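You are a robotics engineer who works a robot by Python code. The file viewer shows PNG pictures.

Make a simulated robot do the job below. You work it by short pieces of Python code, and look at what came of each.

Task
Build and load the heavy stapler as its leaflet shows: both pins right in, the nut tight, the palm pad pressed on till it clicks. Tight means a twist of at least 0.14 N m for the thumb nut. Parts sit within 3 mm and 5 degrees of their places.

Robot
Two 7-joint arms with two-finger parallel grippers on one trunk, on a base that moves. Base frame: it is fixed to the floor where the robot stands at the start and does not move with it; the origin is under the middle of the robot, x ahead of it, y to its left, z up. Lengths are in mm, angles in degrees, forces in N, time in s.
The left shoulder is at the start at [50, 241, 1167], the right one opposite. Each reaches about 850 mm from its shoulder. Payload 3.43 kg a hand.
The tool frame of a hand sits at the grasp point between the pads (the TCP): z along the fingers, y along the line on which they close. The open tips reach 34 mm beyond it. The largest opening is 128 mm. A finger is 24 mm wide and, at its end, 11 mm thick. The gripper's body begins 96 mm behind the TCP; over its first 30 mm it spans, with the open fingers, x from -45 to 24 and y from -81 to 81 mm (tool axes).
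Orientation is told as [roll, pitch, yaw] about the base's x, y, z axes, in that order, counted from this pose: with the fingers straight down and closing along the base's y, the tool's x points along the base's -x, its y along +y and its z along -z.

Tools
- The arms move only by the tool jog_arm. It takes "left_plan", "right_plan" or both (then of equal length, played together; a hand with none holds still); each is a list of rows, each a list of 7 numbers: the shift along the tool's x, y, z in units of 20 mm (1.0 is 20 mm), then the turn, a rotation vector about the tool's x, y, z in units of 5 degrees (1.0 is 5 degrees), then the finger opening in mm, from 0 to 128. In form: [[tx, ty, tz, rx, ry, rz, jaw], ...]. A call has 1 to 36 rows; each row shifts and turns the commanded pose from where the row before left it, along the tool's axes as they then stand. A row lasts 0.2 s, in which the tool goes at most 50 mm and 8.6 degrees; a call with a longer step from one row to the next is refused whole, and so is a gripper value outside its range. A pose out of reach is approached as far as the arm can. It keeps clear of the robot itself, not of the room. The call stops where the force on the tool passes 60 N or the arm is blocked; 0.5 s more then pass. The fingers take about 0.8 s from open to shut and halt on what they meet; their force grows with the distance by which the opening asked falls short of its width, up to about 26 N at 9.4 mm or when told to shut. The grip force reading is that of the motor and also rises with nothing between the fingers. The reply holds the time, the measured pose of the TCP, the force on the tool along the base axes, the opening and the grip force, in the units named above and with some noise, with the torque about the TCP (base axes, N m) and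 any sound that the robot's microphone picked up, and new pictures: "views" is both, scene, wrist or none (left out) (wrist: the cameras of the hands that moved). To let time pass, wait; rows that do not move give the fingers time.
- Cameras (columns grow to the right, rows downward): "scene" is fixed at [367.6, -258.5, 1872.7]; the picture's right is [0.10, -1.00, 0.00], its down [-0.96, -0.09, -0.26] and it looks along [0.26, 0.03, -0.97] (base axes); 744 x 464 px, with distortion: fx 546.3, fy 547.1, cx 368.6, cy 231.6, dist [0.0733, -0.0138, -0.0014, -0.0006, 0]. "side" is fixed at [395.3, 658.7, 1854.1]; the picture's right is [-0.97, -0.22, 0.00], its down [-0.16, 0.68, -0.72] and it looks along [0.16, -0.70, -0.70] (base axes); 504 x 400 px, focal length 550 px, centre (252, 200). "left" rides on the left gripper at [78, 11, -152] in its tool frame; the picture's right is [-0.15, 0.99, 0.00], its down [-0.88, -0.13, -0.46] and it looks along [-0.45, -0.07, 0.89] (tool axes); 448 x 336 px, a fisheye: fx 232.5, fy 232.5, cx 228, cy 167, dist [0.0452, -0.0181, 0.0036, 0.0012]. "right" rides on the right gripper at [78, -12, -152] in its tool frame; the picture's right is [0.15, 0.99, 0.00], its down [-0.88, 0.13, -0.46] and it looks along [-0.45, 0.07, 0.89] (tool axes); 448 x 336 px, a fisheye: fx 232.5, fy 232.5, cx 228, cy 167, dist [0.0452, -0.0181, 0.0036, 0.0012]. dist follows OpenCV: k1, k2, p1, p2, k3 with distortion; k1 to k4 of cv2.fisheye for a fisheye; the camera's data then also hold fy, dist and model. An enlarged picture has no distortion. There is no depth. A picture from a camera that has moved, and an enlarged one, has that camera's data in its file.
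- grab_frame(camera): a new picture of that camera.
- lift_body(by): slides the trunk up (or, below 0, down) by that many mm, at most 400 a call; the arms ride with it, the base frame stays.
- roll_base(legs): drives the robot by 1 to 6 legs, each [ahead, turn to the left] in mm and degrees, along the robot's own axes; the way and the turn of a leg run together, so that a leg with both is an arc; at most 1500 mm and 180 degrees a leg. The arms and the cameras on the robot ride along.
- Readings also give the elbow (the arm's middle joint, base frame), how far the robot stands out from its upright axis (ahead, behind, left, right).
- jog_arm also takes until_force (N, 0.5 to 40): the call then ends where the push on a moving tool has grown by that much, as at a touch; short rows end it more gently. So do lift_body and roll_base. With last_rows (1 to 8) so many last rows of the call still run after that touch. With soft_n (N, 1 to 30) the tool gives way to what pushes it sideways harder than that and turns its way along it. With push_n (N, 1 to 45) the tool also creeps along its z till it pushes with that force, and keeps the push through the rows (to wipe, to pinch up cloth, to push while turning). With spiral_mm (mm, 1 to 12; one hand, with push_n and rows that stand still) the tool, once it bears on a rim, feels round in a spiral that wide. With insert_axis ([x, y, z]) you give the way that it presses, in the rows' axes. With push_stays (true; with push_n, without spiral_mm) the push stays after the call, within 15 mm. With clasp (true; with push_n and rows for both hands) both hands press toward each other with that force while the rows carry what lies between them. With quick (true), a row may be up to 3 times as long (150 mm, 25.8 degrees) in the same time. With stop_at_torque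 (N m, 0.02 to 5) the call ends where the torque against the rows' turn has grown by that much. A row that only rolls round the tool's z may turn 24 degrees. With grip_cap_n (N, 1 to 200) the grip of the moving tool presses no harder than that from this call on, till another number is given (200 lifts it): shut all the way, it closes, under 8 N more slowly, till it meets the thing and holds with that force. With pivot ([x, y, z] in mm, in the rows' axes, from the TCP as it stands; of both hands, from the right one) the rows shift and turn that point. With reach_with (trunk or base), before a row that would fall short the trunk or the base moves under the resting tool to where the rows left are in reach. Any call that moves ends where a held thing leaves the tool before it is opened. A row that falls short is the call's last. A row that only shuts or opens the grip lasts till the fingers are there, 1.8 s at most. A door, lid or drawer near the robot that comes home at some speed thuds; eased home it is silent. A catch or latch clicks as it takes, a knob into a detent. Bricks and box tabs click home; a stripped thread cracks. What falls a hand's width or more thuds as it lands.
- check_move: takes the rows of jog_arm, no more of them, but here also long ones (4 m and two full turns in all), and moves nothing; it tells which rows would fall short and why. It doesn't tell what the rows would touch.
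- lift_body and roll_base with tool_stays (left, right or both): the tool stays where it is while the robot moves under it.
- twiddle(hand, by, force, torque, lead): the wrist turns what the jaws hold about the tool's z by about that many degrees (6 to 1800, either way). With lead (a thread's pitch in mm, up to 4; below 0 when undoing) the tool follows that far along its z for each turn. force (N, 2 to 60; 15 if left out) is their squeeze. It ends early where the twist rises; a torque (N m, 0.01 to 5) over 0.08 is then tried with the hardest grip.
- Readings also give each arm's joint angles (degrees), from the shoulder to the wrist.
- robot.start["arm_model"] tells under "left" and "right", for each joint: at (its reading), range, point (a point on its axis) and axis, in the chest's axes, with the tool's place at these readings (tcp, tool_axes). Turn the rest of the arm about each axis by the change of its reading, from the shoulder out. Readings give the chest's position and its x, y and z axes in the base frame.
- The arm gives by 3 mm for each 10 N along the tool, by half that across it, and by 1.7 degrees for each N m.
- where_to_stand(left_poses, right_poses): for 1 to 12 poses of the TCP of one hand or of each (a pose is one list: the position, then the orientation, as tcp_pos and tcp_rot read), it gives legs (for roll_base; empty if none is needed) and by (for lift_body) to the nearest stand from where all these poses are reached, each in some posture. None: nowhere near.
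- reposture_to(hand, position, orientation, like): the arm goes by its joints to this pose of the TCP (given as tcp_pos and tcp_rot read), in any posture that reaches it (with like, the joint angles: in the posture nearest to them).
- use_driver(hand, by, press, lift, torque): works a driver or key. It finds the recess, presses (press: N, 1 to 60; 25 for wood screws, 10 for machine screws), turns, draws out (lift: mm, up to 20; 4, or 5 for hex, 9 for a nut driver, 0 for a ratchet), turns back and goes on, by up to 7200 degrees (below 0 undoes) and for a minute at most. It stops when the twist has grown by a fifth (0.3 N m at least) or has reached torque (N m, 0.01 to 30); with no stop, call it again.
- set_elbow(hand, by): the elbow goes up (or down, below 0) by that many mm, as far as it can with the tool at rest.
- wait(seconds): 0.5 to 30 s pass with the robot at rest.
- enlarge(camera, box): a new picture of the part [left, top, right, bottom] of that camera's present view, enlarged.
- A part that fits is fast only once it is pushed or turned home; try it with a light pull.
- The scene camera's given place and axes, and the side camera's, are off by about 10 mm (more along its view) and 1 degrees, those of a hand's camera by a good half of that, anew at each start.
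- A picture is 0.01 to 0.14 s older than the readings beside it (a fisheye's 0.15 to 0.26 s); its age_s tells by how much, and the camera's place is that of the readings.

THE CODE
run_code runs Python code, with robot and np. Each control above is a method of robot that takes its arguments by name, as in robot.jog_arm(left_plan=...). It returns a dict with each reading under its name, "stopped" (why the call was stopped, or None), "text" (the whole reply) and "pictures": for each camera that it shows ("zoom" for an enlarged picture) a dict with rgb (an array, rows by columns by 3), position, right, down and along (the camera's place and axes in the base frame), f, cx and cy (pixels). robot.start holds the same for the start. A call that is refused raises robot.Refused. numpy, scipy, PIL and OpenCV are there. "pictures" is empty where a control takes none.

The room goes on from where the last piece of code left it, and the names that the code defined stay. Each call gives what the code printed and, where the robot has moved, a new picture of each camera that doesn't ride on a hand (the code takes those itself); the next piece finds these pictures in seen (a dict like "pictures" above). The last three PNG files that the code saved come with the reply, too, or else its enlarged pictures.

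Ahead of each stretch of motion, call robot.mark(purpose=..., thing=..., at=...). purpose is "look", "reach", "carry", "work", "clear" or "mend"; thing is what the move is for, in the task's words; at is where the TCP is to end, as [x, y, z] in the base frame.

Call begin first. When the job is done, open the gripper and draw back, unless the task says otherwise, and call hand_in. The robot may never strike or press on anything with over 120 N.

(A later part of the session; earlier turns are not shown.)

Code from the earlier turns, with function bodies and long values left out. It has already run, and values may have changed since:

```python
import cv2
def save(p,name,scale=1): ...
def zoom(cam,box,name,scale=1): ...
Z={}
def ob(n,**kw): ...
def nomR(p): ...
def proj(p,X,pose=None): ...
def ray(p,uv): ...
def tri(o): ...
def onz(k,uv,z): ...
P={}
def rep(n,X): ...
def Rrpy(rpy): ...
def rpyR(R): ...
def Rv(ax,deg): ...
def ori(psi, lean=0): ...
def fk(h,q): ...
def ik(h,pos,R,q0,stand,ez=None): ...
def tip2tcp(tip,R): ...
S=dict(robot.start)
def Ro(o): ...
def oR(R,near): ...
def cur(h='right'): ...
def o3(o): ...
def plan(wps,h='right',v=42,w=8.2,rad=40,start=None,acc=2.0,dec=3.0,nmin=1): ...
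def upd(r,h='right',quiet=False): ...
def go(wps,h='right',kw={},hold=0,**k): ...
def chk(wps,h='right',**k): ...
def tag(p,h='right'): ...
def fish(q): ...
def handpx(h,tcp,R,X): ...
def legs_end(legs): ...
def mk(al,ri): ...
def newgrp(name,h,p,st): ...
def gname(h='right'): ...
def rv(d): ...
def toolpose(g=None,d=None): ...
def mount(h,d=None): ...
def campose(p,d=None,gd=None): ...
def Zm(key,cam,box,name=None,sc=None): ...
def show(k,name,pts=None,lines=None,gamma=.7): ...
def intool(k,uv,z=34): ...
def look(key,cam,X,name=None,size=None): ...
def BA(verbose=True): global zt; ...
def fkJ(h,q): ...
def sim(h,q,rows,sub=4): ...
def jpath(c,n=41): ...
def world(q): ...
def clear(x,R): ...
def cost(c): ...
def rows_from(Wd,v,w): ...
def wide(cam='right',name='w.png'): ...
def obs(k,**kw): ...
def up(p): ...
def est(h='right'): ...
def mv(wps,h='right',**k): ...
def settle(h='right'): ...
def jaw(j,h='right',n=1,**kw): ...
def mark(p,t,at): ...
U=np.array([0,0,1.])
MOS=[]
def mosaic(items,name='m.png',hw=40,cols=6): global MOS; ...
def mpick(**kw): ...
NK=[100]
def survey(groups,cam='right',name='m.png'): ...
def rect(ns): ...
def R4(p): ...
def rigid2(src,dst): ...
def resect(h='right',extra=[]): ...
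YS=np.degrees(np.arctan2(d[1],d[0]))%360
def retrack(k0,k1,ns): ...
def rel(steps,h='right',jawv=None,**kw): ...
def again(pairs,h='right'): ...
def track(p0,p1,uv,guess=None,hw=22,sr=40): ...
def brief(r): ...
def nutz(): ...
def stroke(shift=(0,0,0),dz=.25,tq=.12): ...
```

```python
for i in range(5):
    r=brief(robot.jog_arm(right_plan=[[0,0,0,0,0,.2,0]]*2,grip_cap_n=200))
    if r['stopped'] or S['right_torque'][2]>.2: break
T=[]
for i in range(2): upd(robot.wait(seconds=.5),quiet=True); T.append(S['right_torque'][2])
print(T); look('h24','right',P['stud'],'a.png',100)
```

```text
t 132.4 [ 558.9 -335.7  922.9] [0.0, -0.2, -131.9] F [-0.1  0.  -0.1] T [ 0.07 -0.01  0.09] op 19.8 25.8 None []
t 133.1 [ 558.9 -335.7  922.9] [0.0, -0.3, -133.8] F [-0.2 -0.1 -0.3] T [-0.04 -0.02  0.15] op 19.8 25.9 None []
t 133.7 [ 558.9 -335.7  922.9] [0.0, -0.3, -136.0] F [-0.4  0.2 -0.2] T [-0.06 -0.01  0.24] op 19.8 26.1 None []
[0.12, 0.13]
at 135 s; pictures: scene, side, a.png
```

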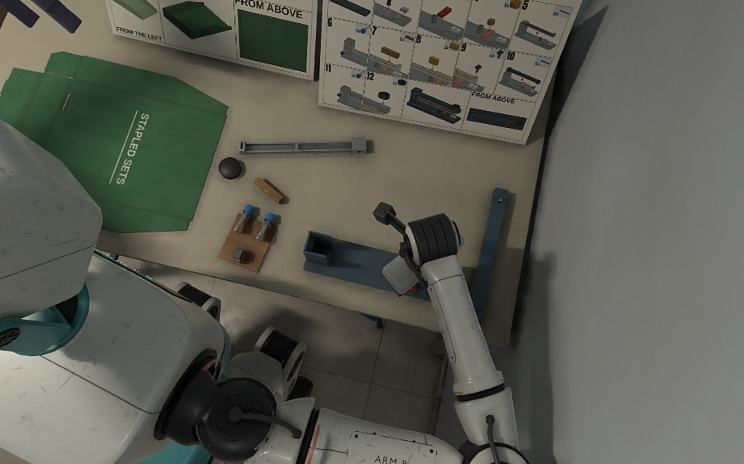

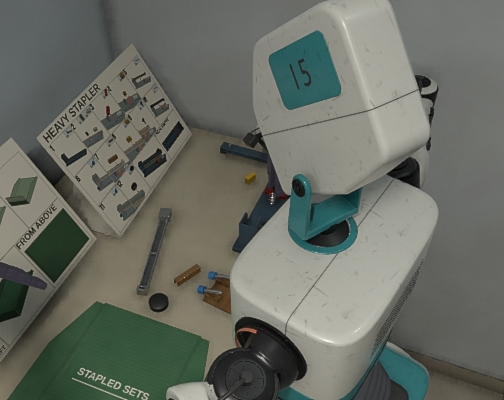

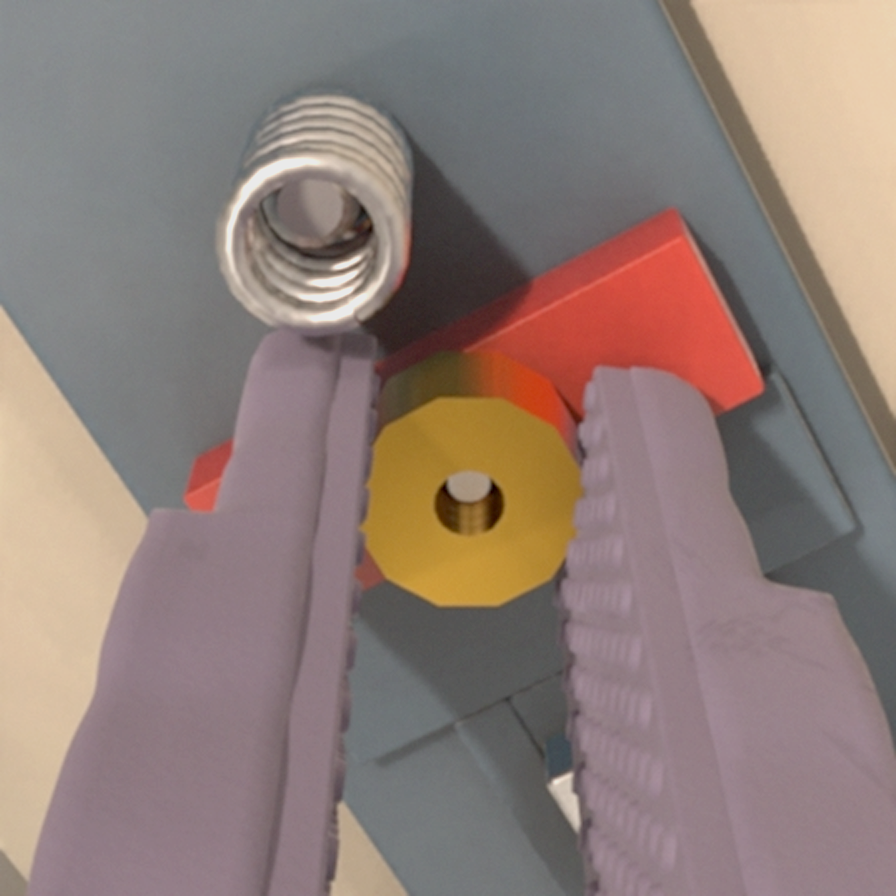

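```python
for i in range(2):
    r=brief(robot.jog_arm(right_plan=[[0,0,0,0,0,.2,0]]*2))
T=[]
for i in range(3): upd(robot.wait(seconds=.5),quiet=True); T.append(S['right_torque'][2])
print(T); look('s10','scene',P['tB']); mosaic([('s10',n) for n in('tA','tB','tC','tD','hU','hL')])
```

```text
t 135.8 [ 559.  -335.7  922.9] [-0.1, -0.2, -137.9] F [ 0.8  0.3 -2.5] T [-0.1  -0.1   0.13] op 19.8 26.0 None []
t 136.4 [ 559.  -335.7  922.9] [-0.1, -0.2, -139.7] F [ 0.7 -0.2 -2.3] T [ 0.   -0.01  0.27] op 19.8 25.7 None []
[0.2, 0.16, 0.11]
at 138 s; pictures: scene, side, m.png
```

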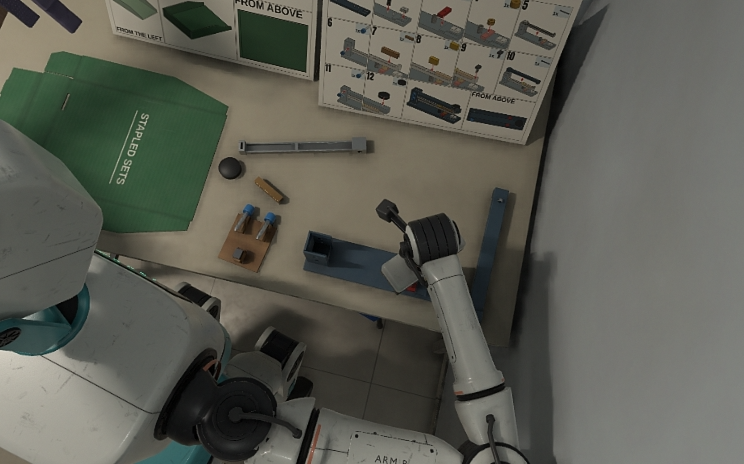

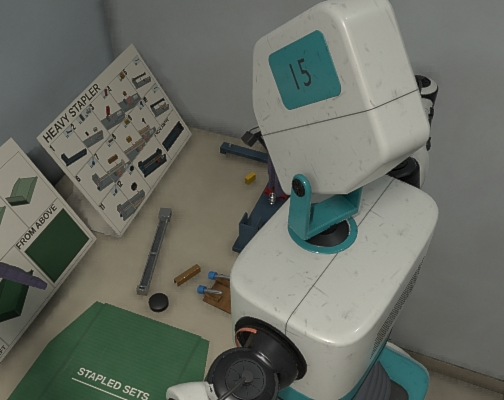

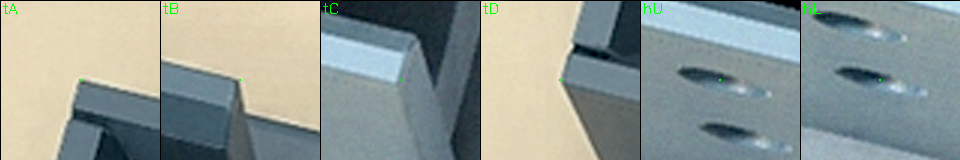

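```python
r=brief(robot.jog_arm(right_plan=[[0]*6+[28.]]+[[0,0,0,0,0,-2.5,28.]]*3+[[0]*6+[0.]]))
r=brief(robot.jog_arm(right_plan=[[0,0,0,0,0,.3,0]]*9,stop_at_torque=.3))
T=[]
for i in range(4): upd(robot.wait(seconds=.5),quiet=True); T.append(S['right_torque'][2])
print(T); look('h25','right',P['stud'],'a.png',100)
```

```text
t 140.8 [ 559.4 -334.4  924.1] [-0.2, -0.4, -102.6] F [-0.5 -0.4  2.2] T [0.07 0.06 0.02] op 20.2 25.9 None []
t 143.3 [ 559.1 -334.8  923.3] [0.2, -0.2, -116.0] F [ 1.3 -0.7  1.9] T [-0.04  0.    0.16] op 21.1 26.6 None []
[0.13, 0.06, 0.09, 0.07]
at 145 s; pictures: scene, side, a.png
```

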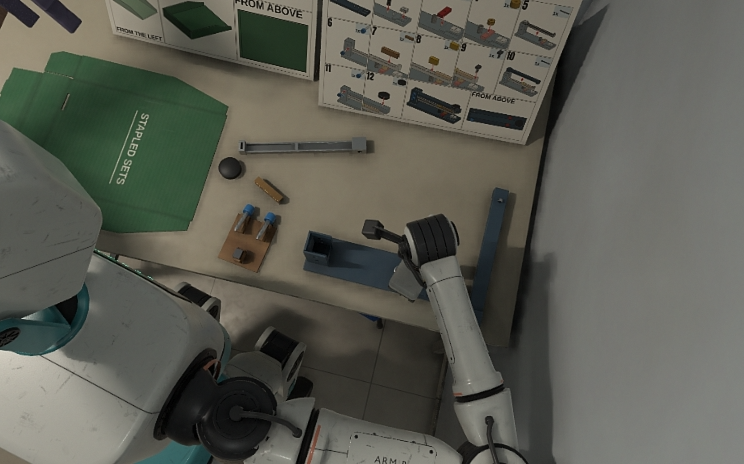

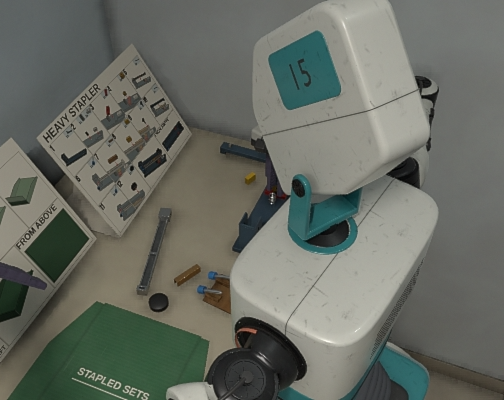

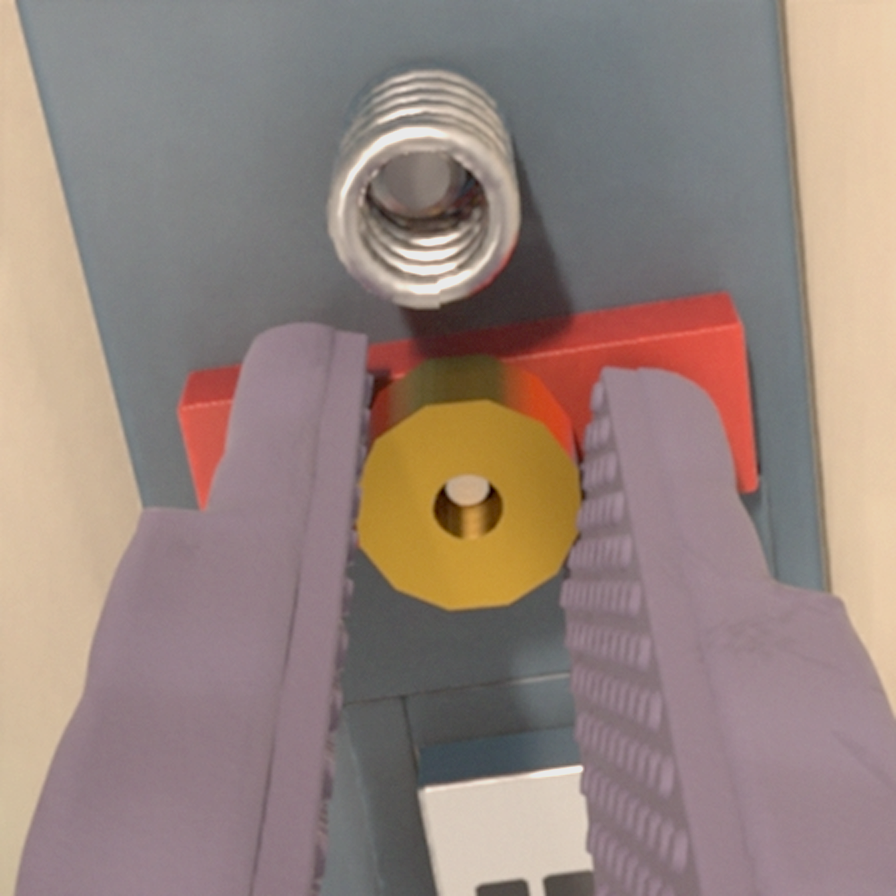

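```python
T=[]
for i in range(4): upd(robot.wait(seconds=.5),quiet=True); T.append(S['right_torque'][2])
print(T)
def nutang(k,cuv):
    p=Z[k]; c0=onz(k,cuv,897); im=p['rgb'].astype(np.float32); th=np.radians(np.arange(0,360,1.)); rr=np.arange(9.3,12,.05)
    X=c0+np.stack([np.cos(th)[:,None]*rr,np.sin(th)[:,None]*rr,0*th[:,None]*rr],-1); uv=(proj(p,X)/p['sc']-.5).astype(np.float32)
    pr=cv2.remap(im,uv[...,0],uv[...,1],cv2.INTER_CUBIC); gr=np.linalg.norm(np.diff(cv2.GaussianBlur(pr,(0,0),1.2),axis=1),axis=2); r=rr[gr.argmax(1)]
    from scipy.ndimage import uniform_filter1d as uf
    d=np.clip(r-uf(r,30,mode='wrap'),-.3,.3); return np.degrees(np.angle((d*np.exp(12j*th)).sum()))/12%30
r=brief(robot.jog_arm(right_plan=[[0,0,0,0,0,.3,0]]*10,stop_at_torque=float(.22-np.mean(T))))
settle(); print(S['right_torque']); look('h26','right',P['stud'],None,100)
print([round(nutang(k,c),1) for k,c in[('h22',(449,488)),('h23',(469,504)),('h24',(469,504)),('h25',(467,507)),('h26',proj(Z['h26'],est()[0]+est()[2]@[0,0,26]))]])
look('s10','scene',P['tB']); mosaic([('s10',n) for n in('tA','tB','tC','tD','hU','hL')])
```

```text
[0.02, 0.06, 0.03, 0.03]
t 150.0 [ 559.4 -334.8  922.6] [0.2, -0.2, -131.1] F [-0.3 -0.8  5.3] T [0.01 0.03 0.01] op 20.1 26.1 None []
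   est [ 559.57 -334.61  922.79] [228.85   0.17  -0.19] meanF [0.33, -0.25, 4.97] open 20.1
[-0.02, 0.01, -0.05]
[np.float64(20.6), np.float64(12.7), np.float64(7.5), np.float64(3.1), np.float64(1.9)]
at 150 s; pictures: scene, side, m.png
```

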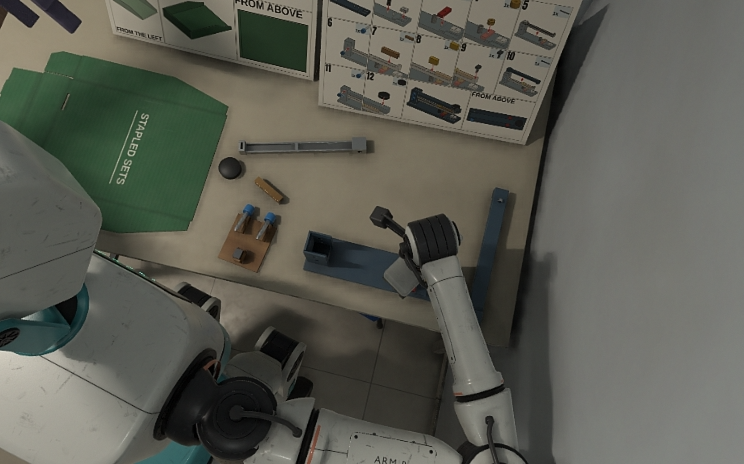

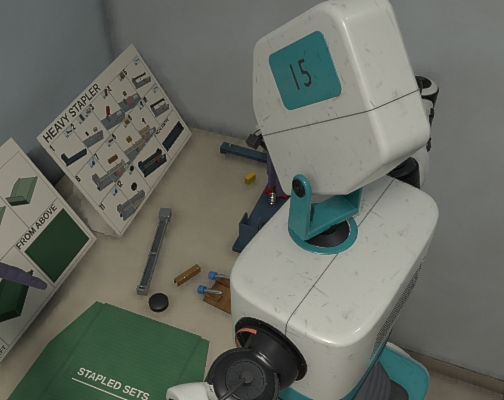

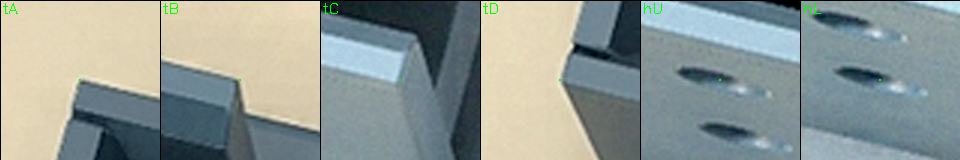

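```python
T=[]
for i in range(3): upd(robot.wait(seconds=.5),quiet=True); T.append(S['right_torque'][2])
print(T)
r=brief(robot.jog_arm(right_plan=[[0,0,0,0,0,.25,0]]*8,stop_at_torque=float(.2-np.mean(T))))
settle(); print(S['right_torque']); look('h27','right',P['stud'],'a.png',100)
print(nutang('h27',proj(Z['h27'],est()[0]+est()[2]@[0,0,26])))
```

```text
[-0.02, -0.02, -0.02]
t 154.4 [ 559.1 -334.9  922.3] [0.2, -0.3, -140.4] F [-0.1  0.2  1.1] T [ 0.14  0.09 -0.05] op 19.7 26.3 stopped in row 8 (right hand): the torque grew by the amount asked; the commanded pose is now the measured one []
   est [ 559.44 -334.74  921.71] [219.61   0.2   -0.24] meanF [0.57, -0.27, 0.04] open 19.7
[-0.13, -0.03, 0.01]
5.234080144116316
at 155 s; pictures: scene, side, a.png
```

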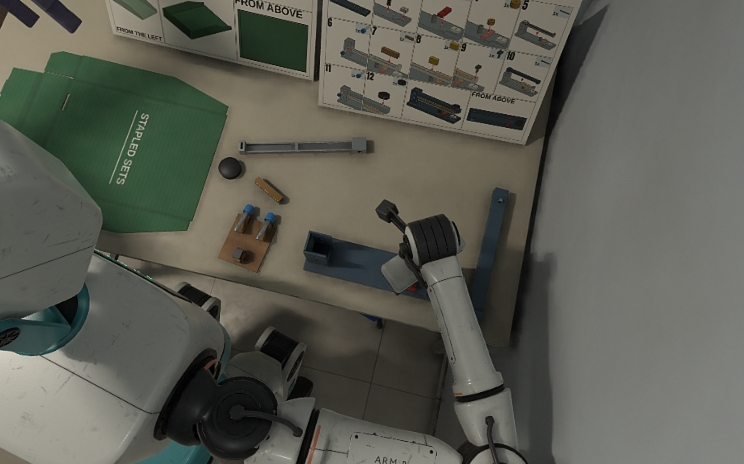

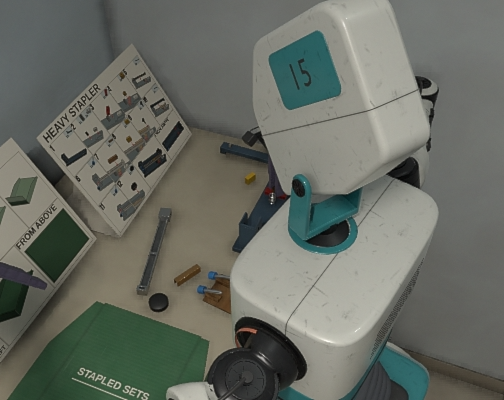

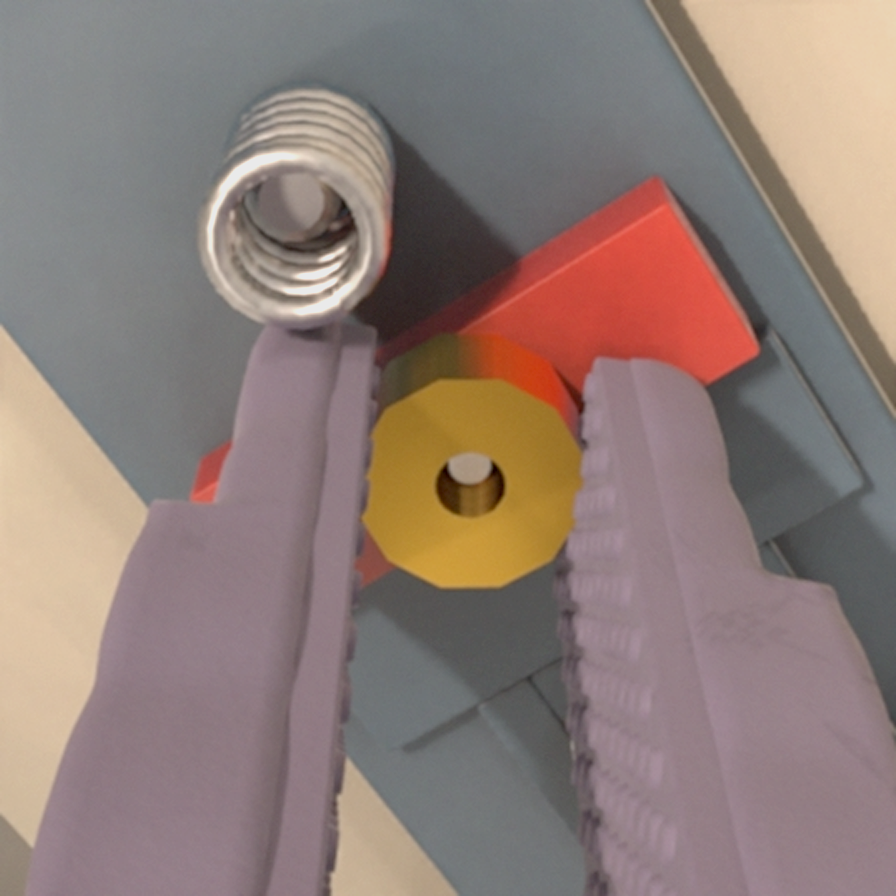

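```python
mc=R4('m')[0]; nc=R4('n')[0]; md=(nc-mc); md[2]=0; ML=np.linalg.norm(md); md/=ML; ym=np.degrees(np.arctan2(md[1],md[0])); print(ML,ym,P['mH'],(P['mH']-mc)@md,P['hL'],P['hU'])
t0,o0,_=est(); g=np.r_[(mc+md*85)[:2],862+34]
wp=[(t0+U*60,[o0[0]-3,0,0],32,25),(g+U*65,ym,32,30),(g+U*20,ym,32)]
print(chk(wp))
mark('clear','thumb nut',t0+U*40); jaw(30)
mark('reach','magazine',g)
mv(wp,dec=4); settle(); print(g+U*20)
survey(['mA mB mC mD']); look('h28','right',g-U*30,'a.png',100); wide()
```

```text
228.14216019296603 96.65407002695993 [ 800.05 -213.65  870.06] -1.01206718617688 [ 567.06 -156.89  911.84] [ 566.95 -156.66  938.33]
('every row is in reach', 19)
t 155.8 tcp [ 559.  -334.8  922.4] o [219.6   0.3  -0.2] F [-0.3  0.7  1. ] T [ 0.02  0.03 -0.03] open 29.7 grip 0.1 
   q [ 74.  78. -74. 122. -93.  92. -19.] elbow [ 271. -421. 1149.] w -378 chest [ 353.8  127.7 1166.4] | stopped: None ['left_mean force: [0.11, -0.08, -0.18]', 'right_mean force: [0.29, -0.32, -0.52]', "right joints allow a turn about the tool's z of: [190.0, -150.0]"]
t 160.2 tcp [ 803.7 -126.9  916.9] o [96.9 -0.2  0.1] F [-0.1  0.2  0.1] T [-0.02 -0.01 -0.01] open 32.7 grip 0.0 
   q [  80.   18.  -78.   80. -101.   97.  122.] elbow [ 557. -299. 1120.] w -216 chest [ 353.8  127.7 1166.9] | stopped: None ["right joints allow a turn about the tool's z of: [50.0, -290.0]"]
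   est [ 803.12 -126.82  916.34] [96.95 -0.15  0.09] meanF [0.03, 0.44, 0.1] open 32.7
[ 803.44 -126.66  916.  ]
at 161 s; pictures: scene, side, m.png, a.png, w.png
```

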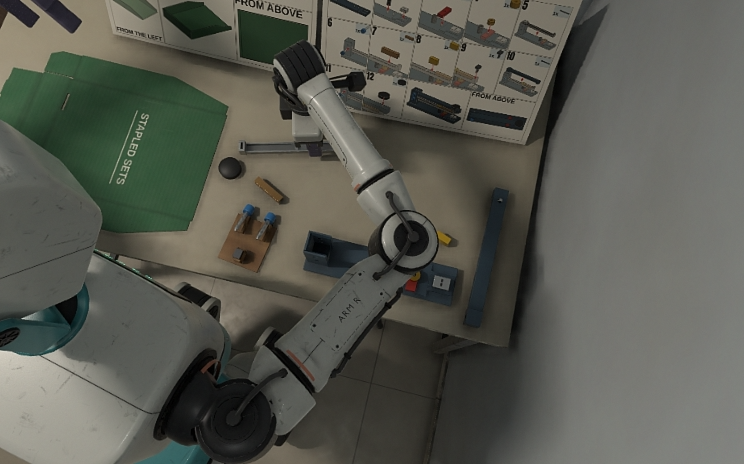

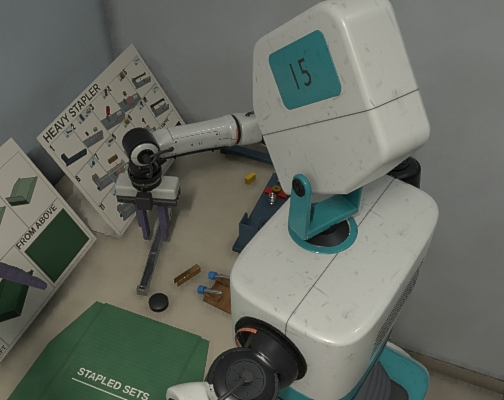

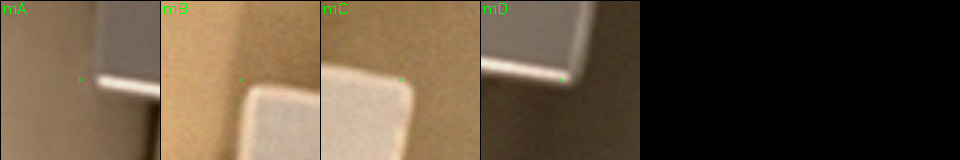

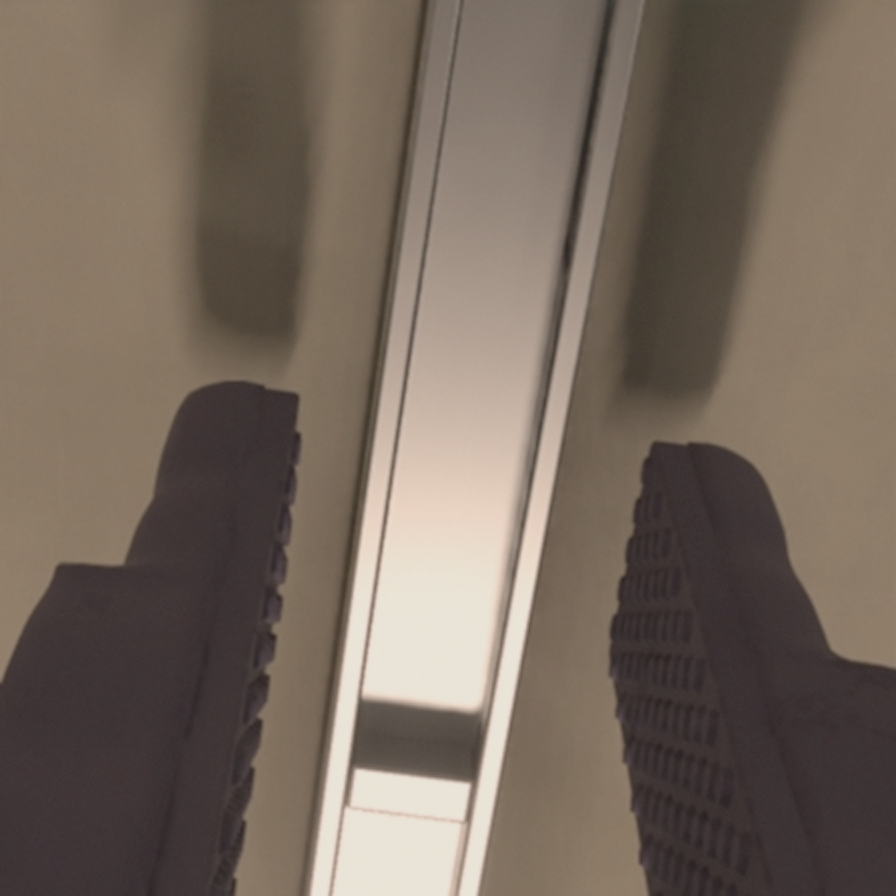

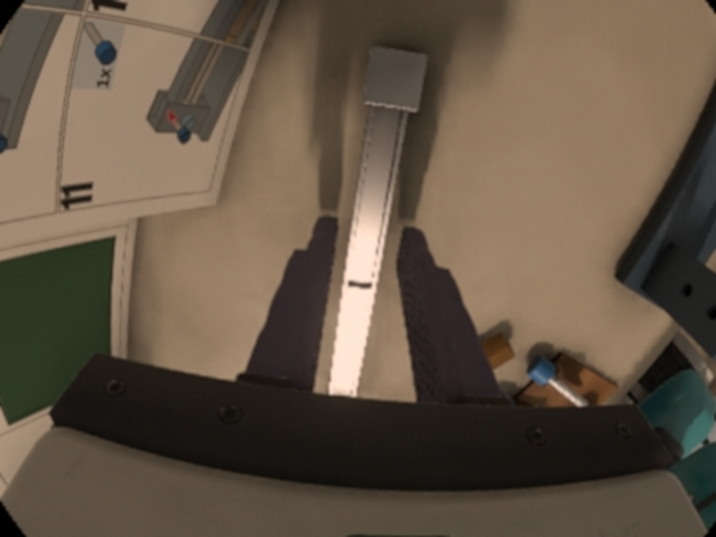

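```python
mpick(mA=(97,82),mB=(249,87),mC=(411,84),mD=(572,79))
ob('vA',s4=(903,131),d5=(439,54),h28=(348,806)); ob('vB',s4=(934,130),d5=(446,27),h28=(353,768)); ob('vC',s4=(933,193),d5=(529,32),h28=(472,781)); ob('vD',s4=(904,194),d5=(524,59),h28=(466,820))
BA()
mc=R4('m')[0]; nc=R4('n')[0]; md=(nc-mc); md[2]=0; ML=np.linalg.norm(md); md/=ML; ym=np.degrees(np.arctan2(md[1],md[0]))
print(R4('v'),(R4('v')[0]-mc)@md,ML,ym)
g=np.r_[(mc+md*85)[:2],862.3+34]; t,o,R=est()
mv([(g,o*.5+.5*o3(ym),32.7)],v=7); jaw(0); settle()
survey(['mA mB mC mD','vA vB vC vD'])
```

```text
res ('dB', 'l1') [-0.16 -3.61]
  res ('pLt', 's1') [-0.39  3.34]
  res ('plA', 'r1') [-3.43 -0.42]
  res ('plD', 'h17') [ 3.61 -0.91]
  res ('plB', 'd3') [-3.46 -0.24]
  res ('plC', 'h17') [-3.3  -1.19]
{'scene': array([-1.96, -4.49,  2.32, -0.18,  0.84,  0.42]), 'side': array([-4.05, -0.89,  9.33, -0.63,  0.22,  0.08]), 'right': array([-1.14, -1.91,  4.57,  0.04, -0.2 ,  0.24]), 'left': array([ 7.71,  2.93, -4.25,  0.28, -0.11, -0.08])} FP [11.74  0.88] rms 0.73 zt 860.05 post [ 563.99 -305.25  889.99]
r60.6 [ 0.22  0.26 -0.03  0.   -0.   -0.  ]
r66.7 [-0.5   0.18 -1.04 -0.03 -0.   -0.02]
r68.5 [ 0.94  0.09 -0.18  0.04  0.02 -0.04]
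r69.8 [ 0.81 -0.53  0.19  0.02  0.   -0.02]
r72.5 [-0.53  0.11 -0.32 -0.   -0.01  0.01]
r9.8 [ 0.41 -0.37  0.1  -0.05 -0.03  0.  ]
(array([798.7 , -88.78, 870.33]), np.float64(277.78266312861444), np.float64(5.459711814016939), np.float64(13.560267573456692)) 123.00974174709313 228.00036738068667 96.68656333459111
t 162.1 tcp [ 802.7 -127.4  895.9] o [96.4 -0.   0.2] F [ 0.7 -0.6  0.2] T [0.01 0.02 0.02] open 32.7 grip 0.1 
   q [  79.   18.  -79.   80. -102.   95.  122.] elbow [ 556. -297. 1111.] w -213 chest [ 353.8  127.7 1166.9] | stopped: None ["right joints allow a turn about the tool's z of: [50.0, -290.0]"]
t 162.9 tcp [ 802.8 -127.3  895.8] o [96.4 -0.   0.2] F [ 0.3  0.  -0.3] T [0.02 0.   0.04] open 19.8 grip 26.1 
   q [  79.   18.  -80.   80. -102.   95.  122.] elbow [ 556. -297. 1111.] w -213 chest [ 353.9  127.7 1166.9] | stopped: None ['left_mean force: [0.04, 0.32, -0.12]', 'right_mean force: [0.02, -0.17, 0.06]', "right joints allow a turn about the tool's z of: [50.0, -290.0]"]
   est [ 803.16 -126.78  896.14] [96.48  0.    0.09] meanF [0.26, -0.01, -0.07] open 19.8
at 163 s; pictures: scene, side, m.png
```

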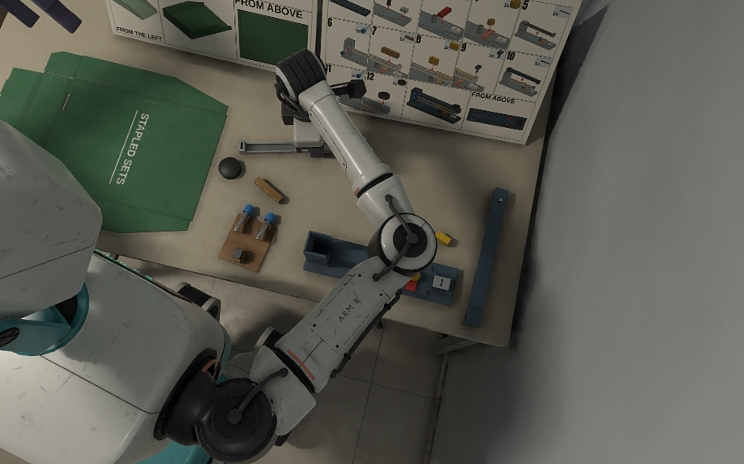

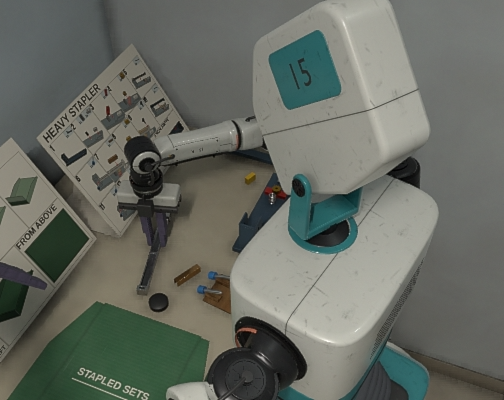

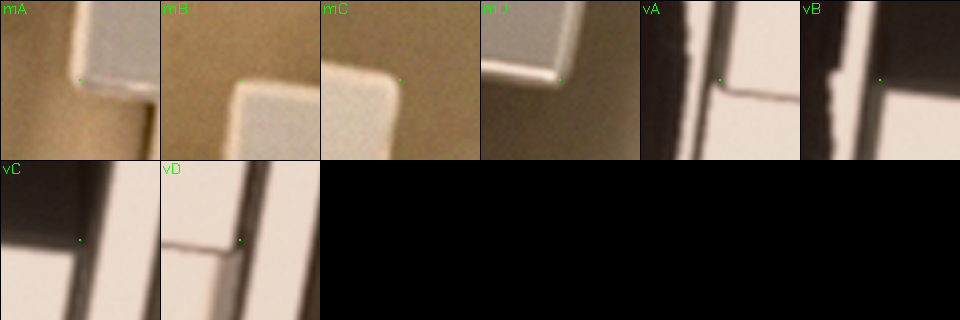

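```python
def mget(**kw): return [(n,k,uv+(np.array(kw[n])-c)/2) for k,n,uv,c in MOS if n in kw]
mg=mget(mA=(78,82),mB=(238,83),mC=(396,77),mD=(557,78),vA=(718,89),vB=(887,91),vC=(75,254),vD=(236,253))
resect(extra=[(P[n],k,uv) for n,k,uv in mg])
t0,o0,Rm=est(); mn=np.cross(U,md); hc=P['mH']-mn*((P['mH']-mc)@mn)
IH={n:Rm.T@(P[n]-t0) for n in 'mA mB mC mD vA vB vC vD nA nB nC nD mH'.split()}; IH['h']=Rm.T@(hc-t0); print(IH['h'],IH['nA'])
tc=R4('t')[0]; kc=R4('k')[0]; uS=kc-tc; uS[2]=0; uS/=np.linalg.norm(uS); vS=np.cross(U,uS); YS=np.degrees(np.arctan2(uS[1],uS[0]))%360
def uvw(X): d=np.array(X)-tc; return np.array([d@uS,d@vS,X[2]])
for n in 'hL hU post stud bm1 bm2 tA tB tC tD'.split(): print(n,uvw(P[n]))
HL=P['hL']-vS*uvw(P['hL'])[1]; HU=P['hU']-vS*uvw(P['hU'])[1]
op=o0+[YS-ym,0,0]; seat=HL-Ro(op)@IH['h']; tp=seat+U*(956.6+9-901.8); print(seat,tp)
wp=[(t0+U*40,o0,None,15),(np.r_[(t0*.9+tp*.1)[:2],tp[2]+20],o0+[22,0,0],None,40),(tp+U*22,op-[3,0,0],None,12),(tp,op,None)]
txt=chk(wp+[(seat,op,None)]); print(txt)
if txt[0].startswith('every'):
    mark('carry','magazine',seat); mv(wp,dec=4); settle()
    look('h29','right',tc+uS*8,'a.png',110); look('s11','scene',tc+uS*20,'b.png')
```

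```text
resect [-0.07 -0.05 -0.59 -0.06 -0.02 -0.03] max res 4.65
[85.69 -0.43 25.47] [-149.31  -10.13   16.03]
hL [  0.02 -19.81 911.97]
hU [ -0.21 -19.96 938.46]
post [147.09   0.17 889.99]
stud [177.06   0.06 892.66]
bm1 [228.78   3.63 887.9 ]
bm2 [228.7   -3.88 888.08]
tA [-19.85  19.81 956.73]
tB [ 19.95  19.67 956.8 ]
tC [ 19.95 -19.66 956.76]
tD [-20.05 -19.82 956.68]
[ 573.4  -244.62  937.35] [ 573.4  -244.62 1001.15]
('every row is in reach', 26)
t 168.7 tcp [ 573.  -244.9 1002.2] o [261.   -0.5   0.6] F [ 0.7 -1.  -1.6] T [-0.01  0.01  0.  ] open 19.8 grip 25.9 
   q [ 90.  66. -74. 128. -80. 102. -40.] elbow [ 346. -422. 1174.] w -368 chest [ 354.   127.5 1166.2] | stopped: None ["right joints allow a turn about the tool's z of: [210.0, -130.0]"]
   est [ 573.5  -244.27 1002.65] [260.89  -0.29   0.56] meanF [0.08, 0.14, -2.19] open 19.8
at 169 s; pictures: scene, side, a.png, b.png
```

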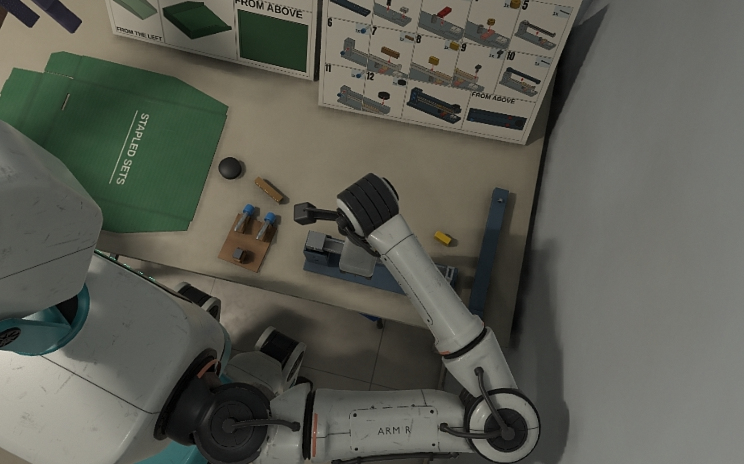

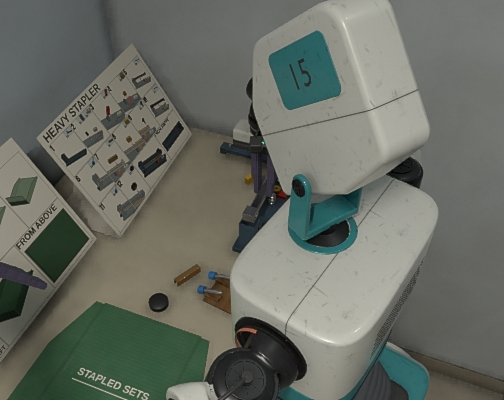

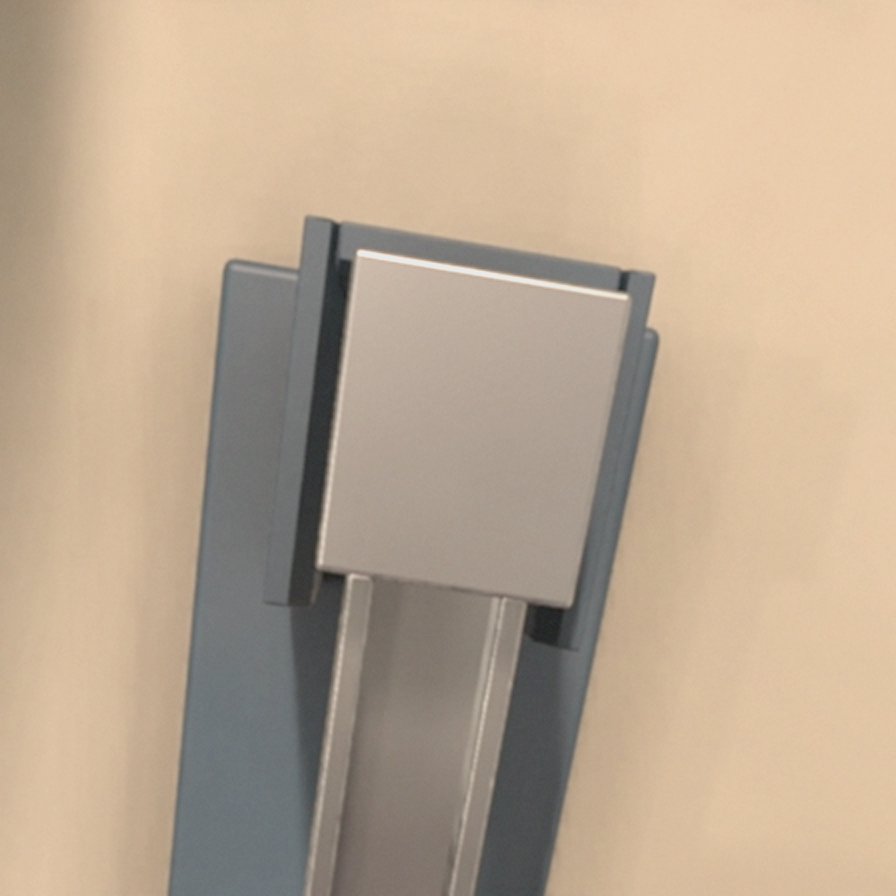

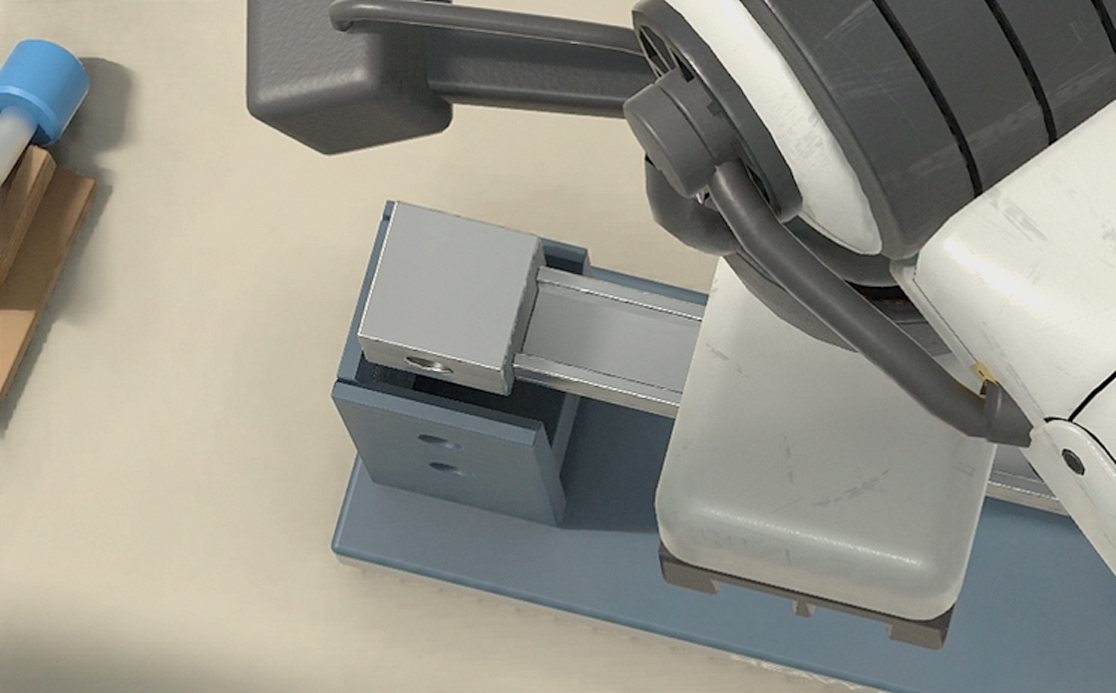

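```python
obs('h29',tD=(306,215),tA=(656,273),tB=(579,651),tC=(264,603)); resect(); t,o,R=est()
for n,a,b in[('mB',(357,252),(359,334)),('mC',(630,296),(396,202)),('mD',(572,608),(539,236)),('mA',(317,569),(503,368))]:
    print(n,uvw(tri(dict(h29=a,s11=b))),uvw(t+R@IH[n]))
print(uvw(t+R@IH['h']),uvw(t+R@(IH['nA']+IH['nC'])/2))
def onv(k,uv,v):
    C,d=ray(Z[k],uv); return C+d*(v-(C-tc)@vS)/(d@vS)
print(uvw(onv('s11',(429,366),-13.3)),uvw(onv('s11',(440,442),-19.8)),uvw(onv('s11',(452,470),-19.8)))
for n in 'vA vB vC vD nA nB nC nD'.split(): P['q'+n]=t+R@IH[n]
look('h30','right',P['qvA']); look('s12','scene',P['qnA'])
mosaic([('h30','qv'+c) for c in 'ABCD']+[('s12','qn'+c) for c in 'AD'])
```

```text
resect [-0.19  0.32 -0.19 -0.    0.01  0.01] max res 1.5
mB [-13.16 -13.24 987.14] [-13.42 -13.64 986.91]
mC [-13.76  13.55 983.58] [-13.42  12.94 986.8 ]
mD [ 14.16  13.35 985.77] [ 14.05  12.78 986.66]
mA [ 14.3  -13.29 987.95] [ 14.04 -13.46 986.88]
[ -0.73  -0.42 977.43] [228.32  -0.28 985.73]
[ -0.82 -13.3  974.19] [ -0.06 -19.8  937.22] [  0.2 -19.8 911.3]
at 169 s; pictures: m.png
```

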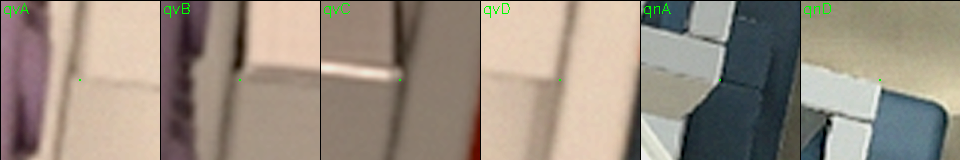

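```python
d0=uS*.9+vS*.35
rel([d0/2-U*2,d0/2-U*3]+[-U*4]*13+[-U*2]*3+[-U*1]*6,until_force=6); settle()
look('h31','right',tc+uS*8,None,110); look('s13','scene',tc+uS*20,'b.png')
show('h31','a.png',[P['tB'],P['tC']]); t,o,R=est(); print(uvw(t+R@IH['h']),uvw(t+R@(IH['nA']+IH['nC'])/2))
```

```text
t 174.3 tcp [ 571.7 -244.4  937.4] o [261.1  -0.1   0.1] F [-0.4 -0.3 -1.6] T [ 0.   -0.02 -0.02] open 19.8 grip 25.7 
   q [ 81.  67. -78. 130. -90.  95. -41.] elbow [ 334. -424. 1148.] w -372 chest [ 353.8  127.6 1166.2] | stopped: stopped in row 23 (right hand): the force on the tool changed by as much as was asked; the commanded pose now lies on the row's line, as far along as the tool got ["right joints allow a turn about the tool's z of: [210.0, -130.0]", "stopped in row 23 (right hand): the force on the tool changed by as much as was asked; the commanded pose now lies on the row's line, as far along as the tool got"]
   est [ 572.37 -244.66  938.29] [261.14  -0.07   0.06] meanF [0.07, 0.17, -2.21] open 19.8
[  0.22  -1.37 912.93] [229.24  -0.37 922.12]
at 175 s; pictures: scene, side, b.png, a.png
```

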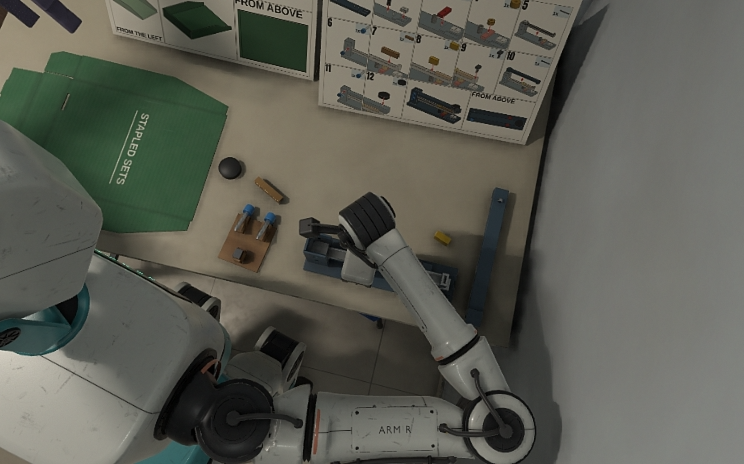

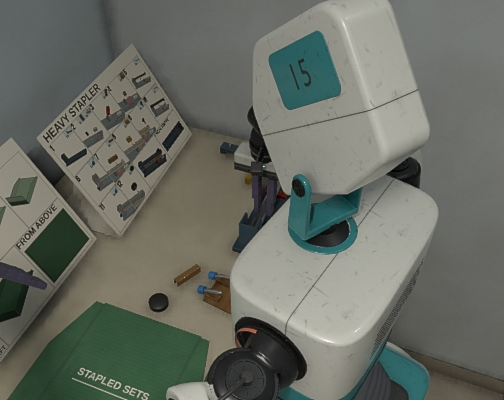

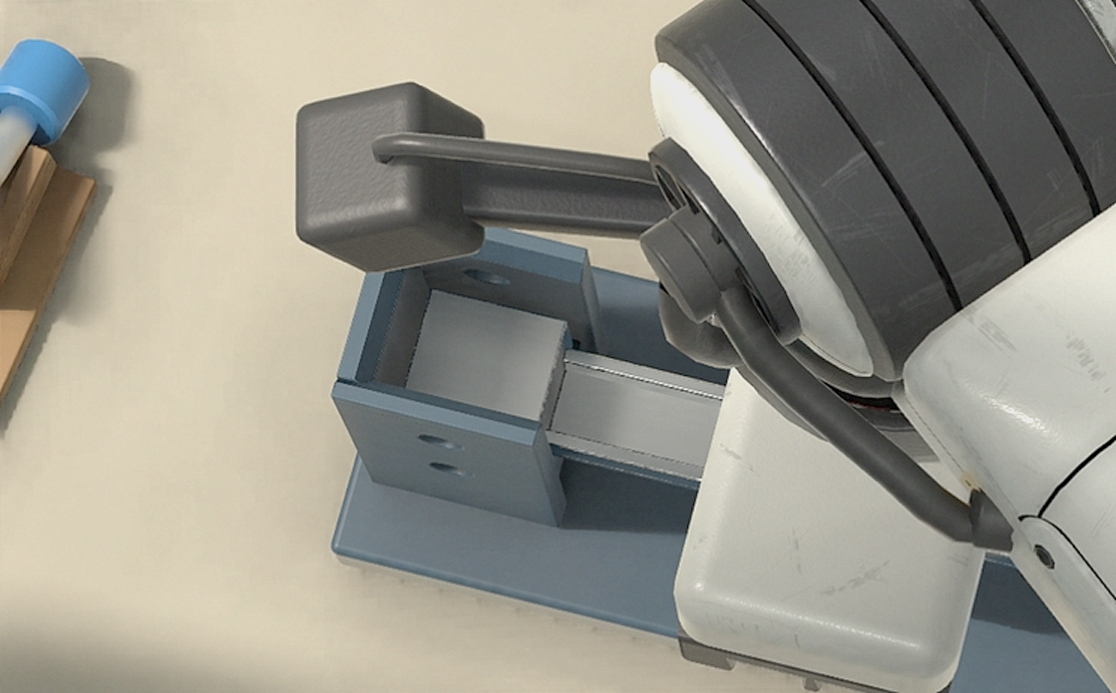

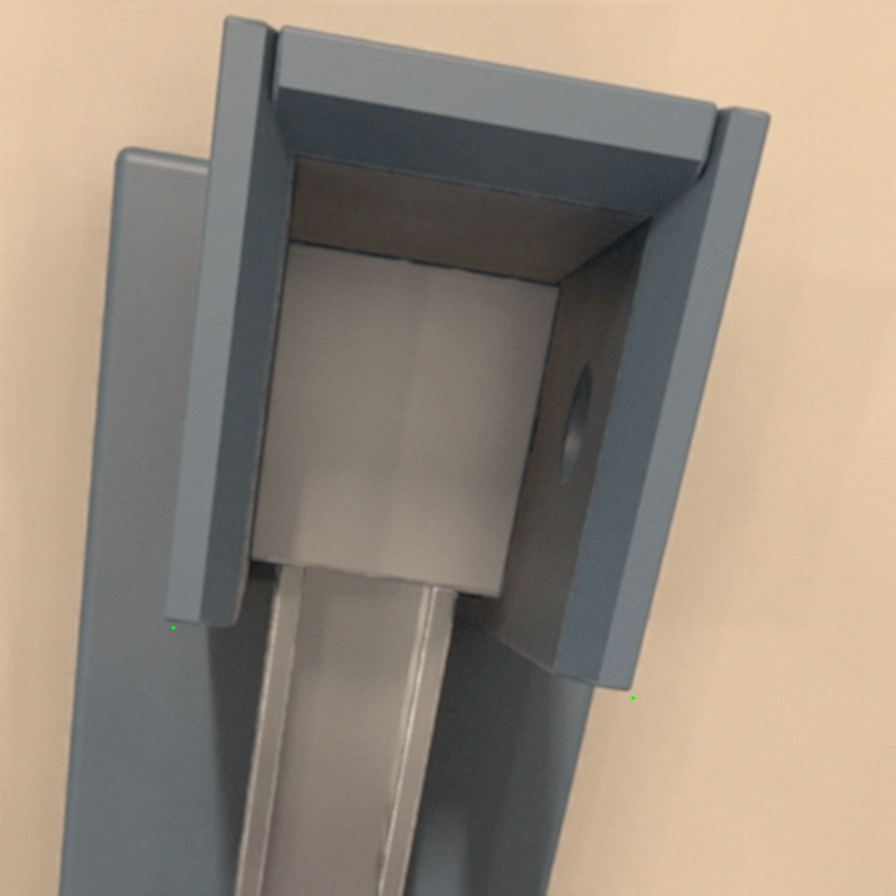

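```python
obs('h31',tD=(226,15),tA=(770,113),tB=(630,690),tC=(165,620)); resect(); t,o,R=est()
print(uvw(t+R@IH['h']),uvw(t+R@(IH['nA']+IH['nC'])/2))
print([uvw(onz('h31',uv,921.6)) for uv in[(289,241),(557,287),(500,598),(251,559)]])
rel([-U*.7]); settle()
```

```text
resect [ 0.45 -0.58 -0.09  0.01  0.01 -0.06] max res 1.9500000000000002
[  0.72  -0.76 912.86] [229.74   0.03 922.01]
[array([-12.02, -13.69, 921.6 ]), array([-11.97,  12.42, 921.6 ]), array([ 15.76,  12.88, 921.6 ]), array([ 15.73, -13.53, 921.6 ])]
t 175.2 tcp [ 571.8 -244.6  937.3] o [261.2  -0.1   0.1] F [-0.1  1.2  1.7] T [ 0.12  0.02 -0.02] open 19.8 grip 25.7 
   q [ 81.  67. -78. 130. -90.  95. -41.] elbow [ 330. -425. 1148.] w -373 chest [ 353.7  127.8 1166.3] | stopped: None ["right joints allow a turn about the tool's z of: [210.0, -130.0]"]
   est [ 573.4  -245.41  938.69] [261.15  -0.08   0.05] meanF [-0.08, 1.69, 2.09] open 19.8
at 176 s; pictures: scene, side
```

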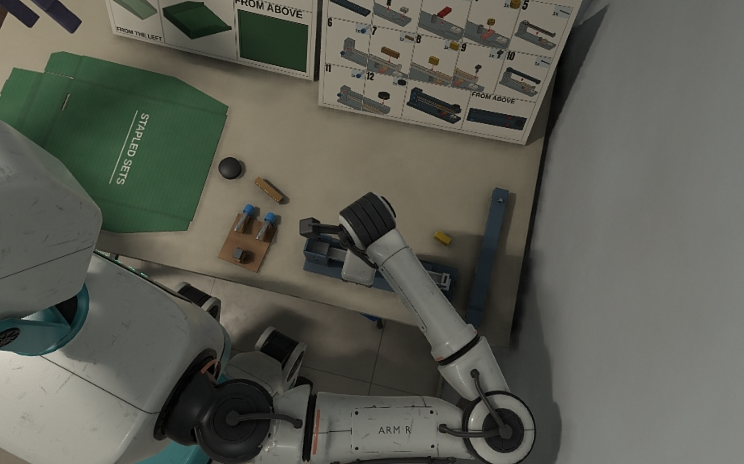

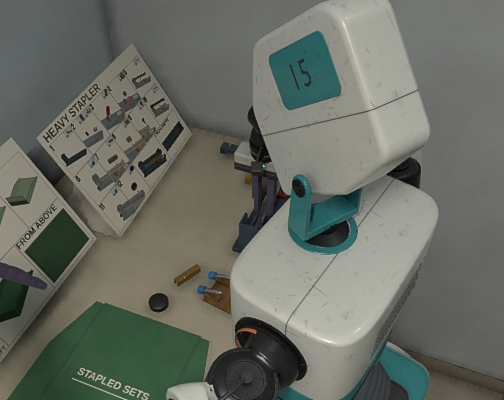

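```python
rel([-uS*.5+U*.4,-uS*.5]); settle()
k=again([('h31',tc+uS*8,110,'tA tB tC tD')]); t,o,R=est()
print(uvw(t+R@IH['h']),uvw(t+R@(IH['nA']+IH['nC'])/2))
print([uvw(onz(k,track(Z['h31'],Z[k],uv,hw=8,sr=25)[0],921.6)) for uv in[(497,595),(290,568)]],[uvw(onz('h31',uv,921.6)) for uv in[(497,595),(290,568)]])
```

```text
t 176.3 tcp [ 573.6 -245.1  938.3] o [261.1  -0.1   0.1] F [ 0.  -0.9  0.6] T [-0.02  0.01  0.02] open 19.8 grip 26.0 
   q [ 81.  67. -78. 130. -90.  95. -41.] elbow [ 330. -426. 1150.] w -373 chest [ 353.8  127.5 1166.2] | stopped: None ["right joints allow a turn about the tool's z of: [210.0, -130.0]"]
   est [ 573.1  -244.92  938.35] [261.08  -0.07   0.05] meanF [0.33, -0.39, -0.1] open 19.8
resect [-0.32 -0.21 -0.26  0.    0.01 -0.04] max res 1.7999999999999998
[  0.62  -0.75 912.72] [229.64  -0.12 921.91]
[array([ 15.54,  12.52, 921.6 ]), array([ 15.88,  -9.39, 921.6 ])] [array([ 15.52,  12.5 , 921.6 ]), array([ 16.  ,  -9.39, 921.6 ])]
at 177 s; pictures: scene, side, 352_zoom.png
```

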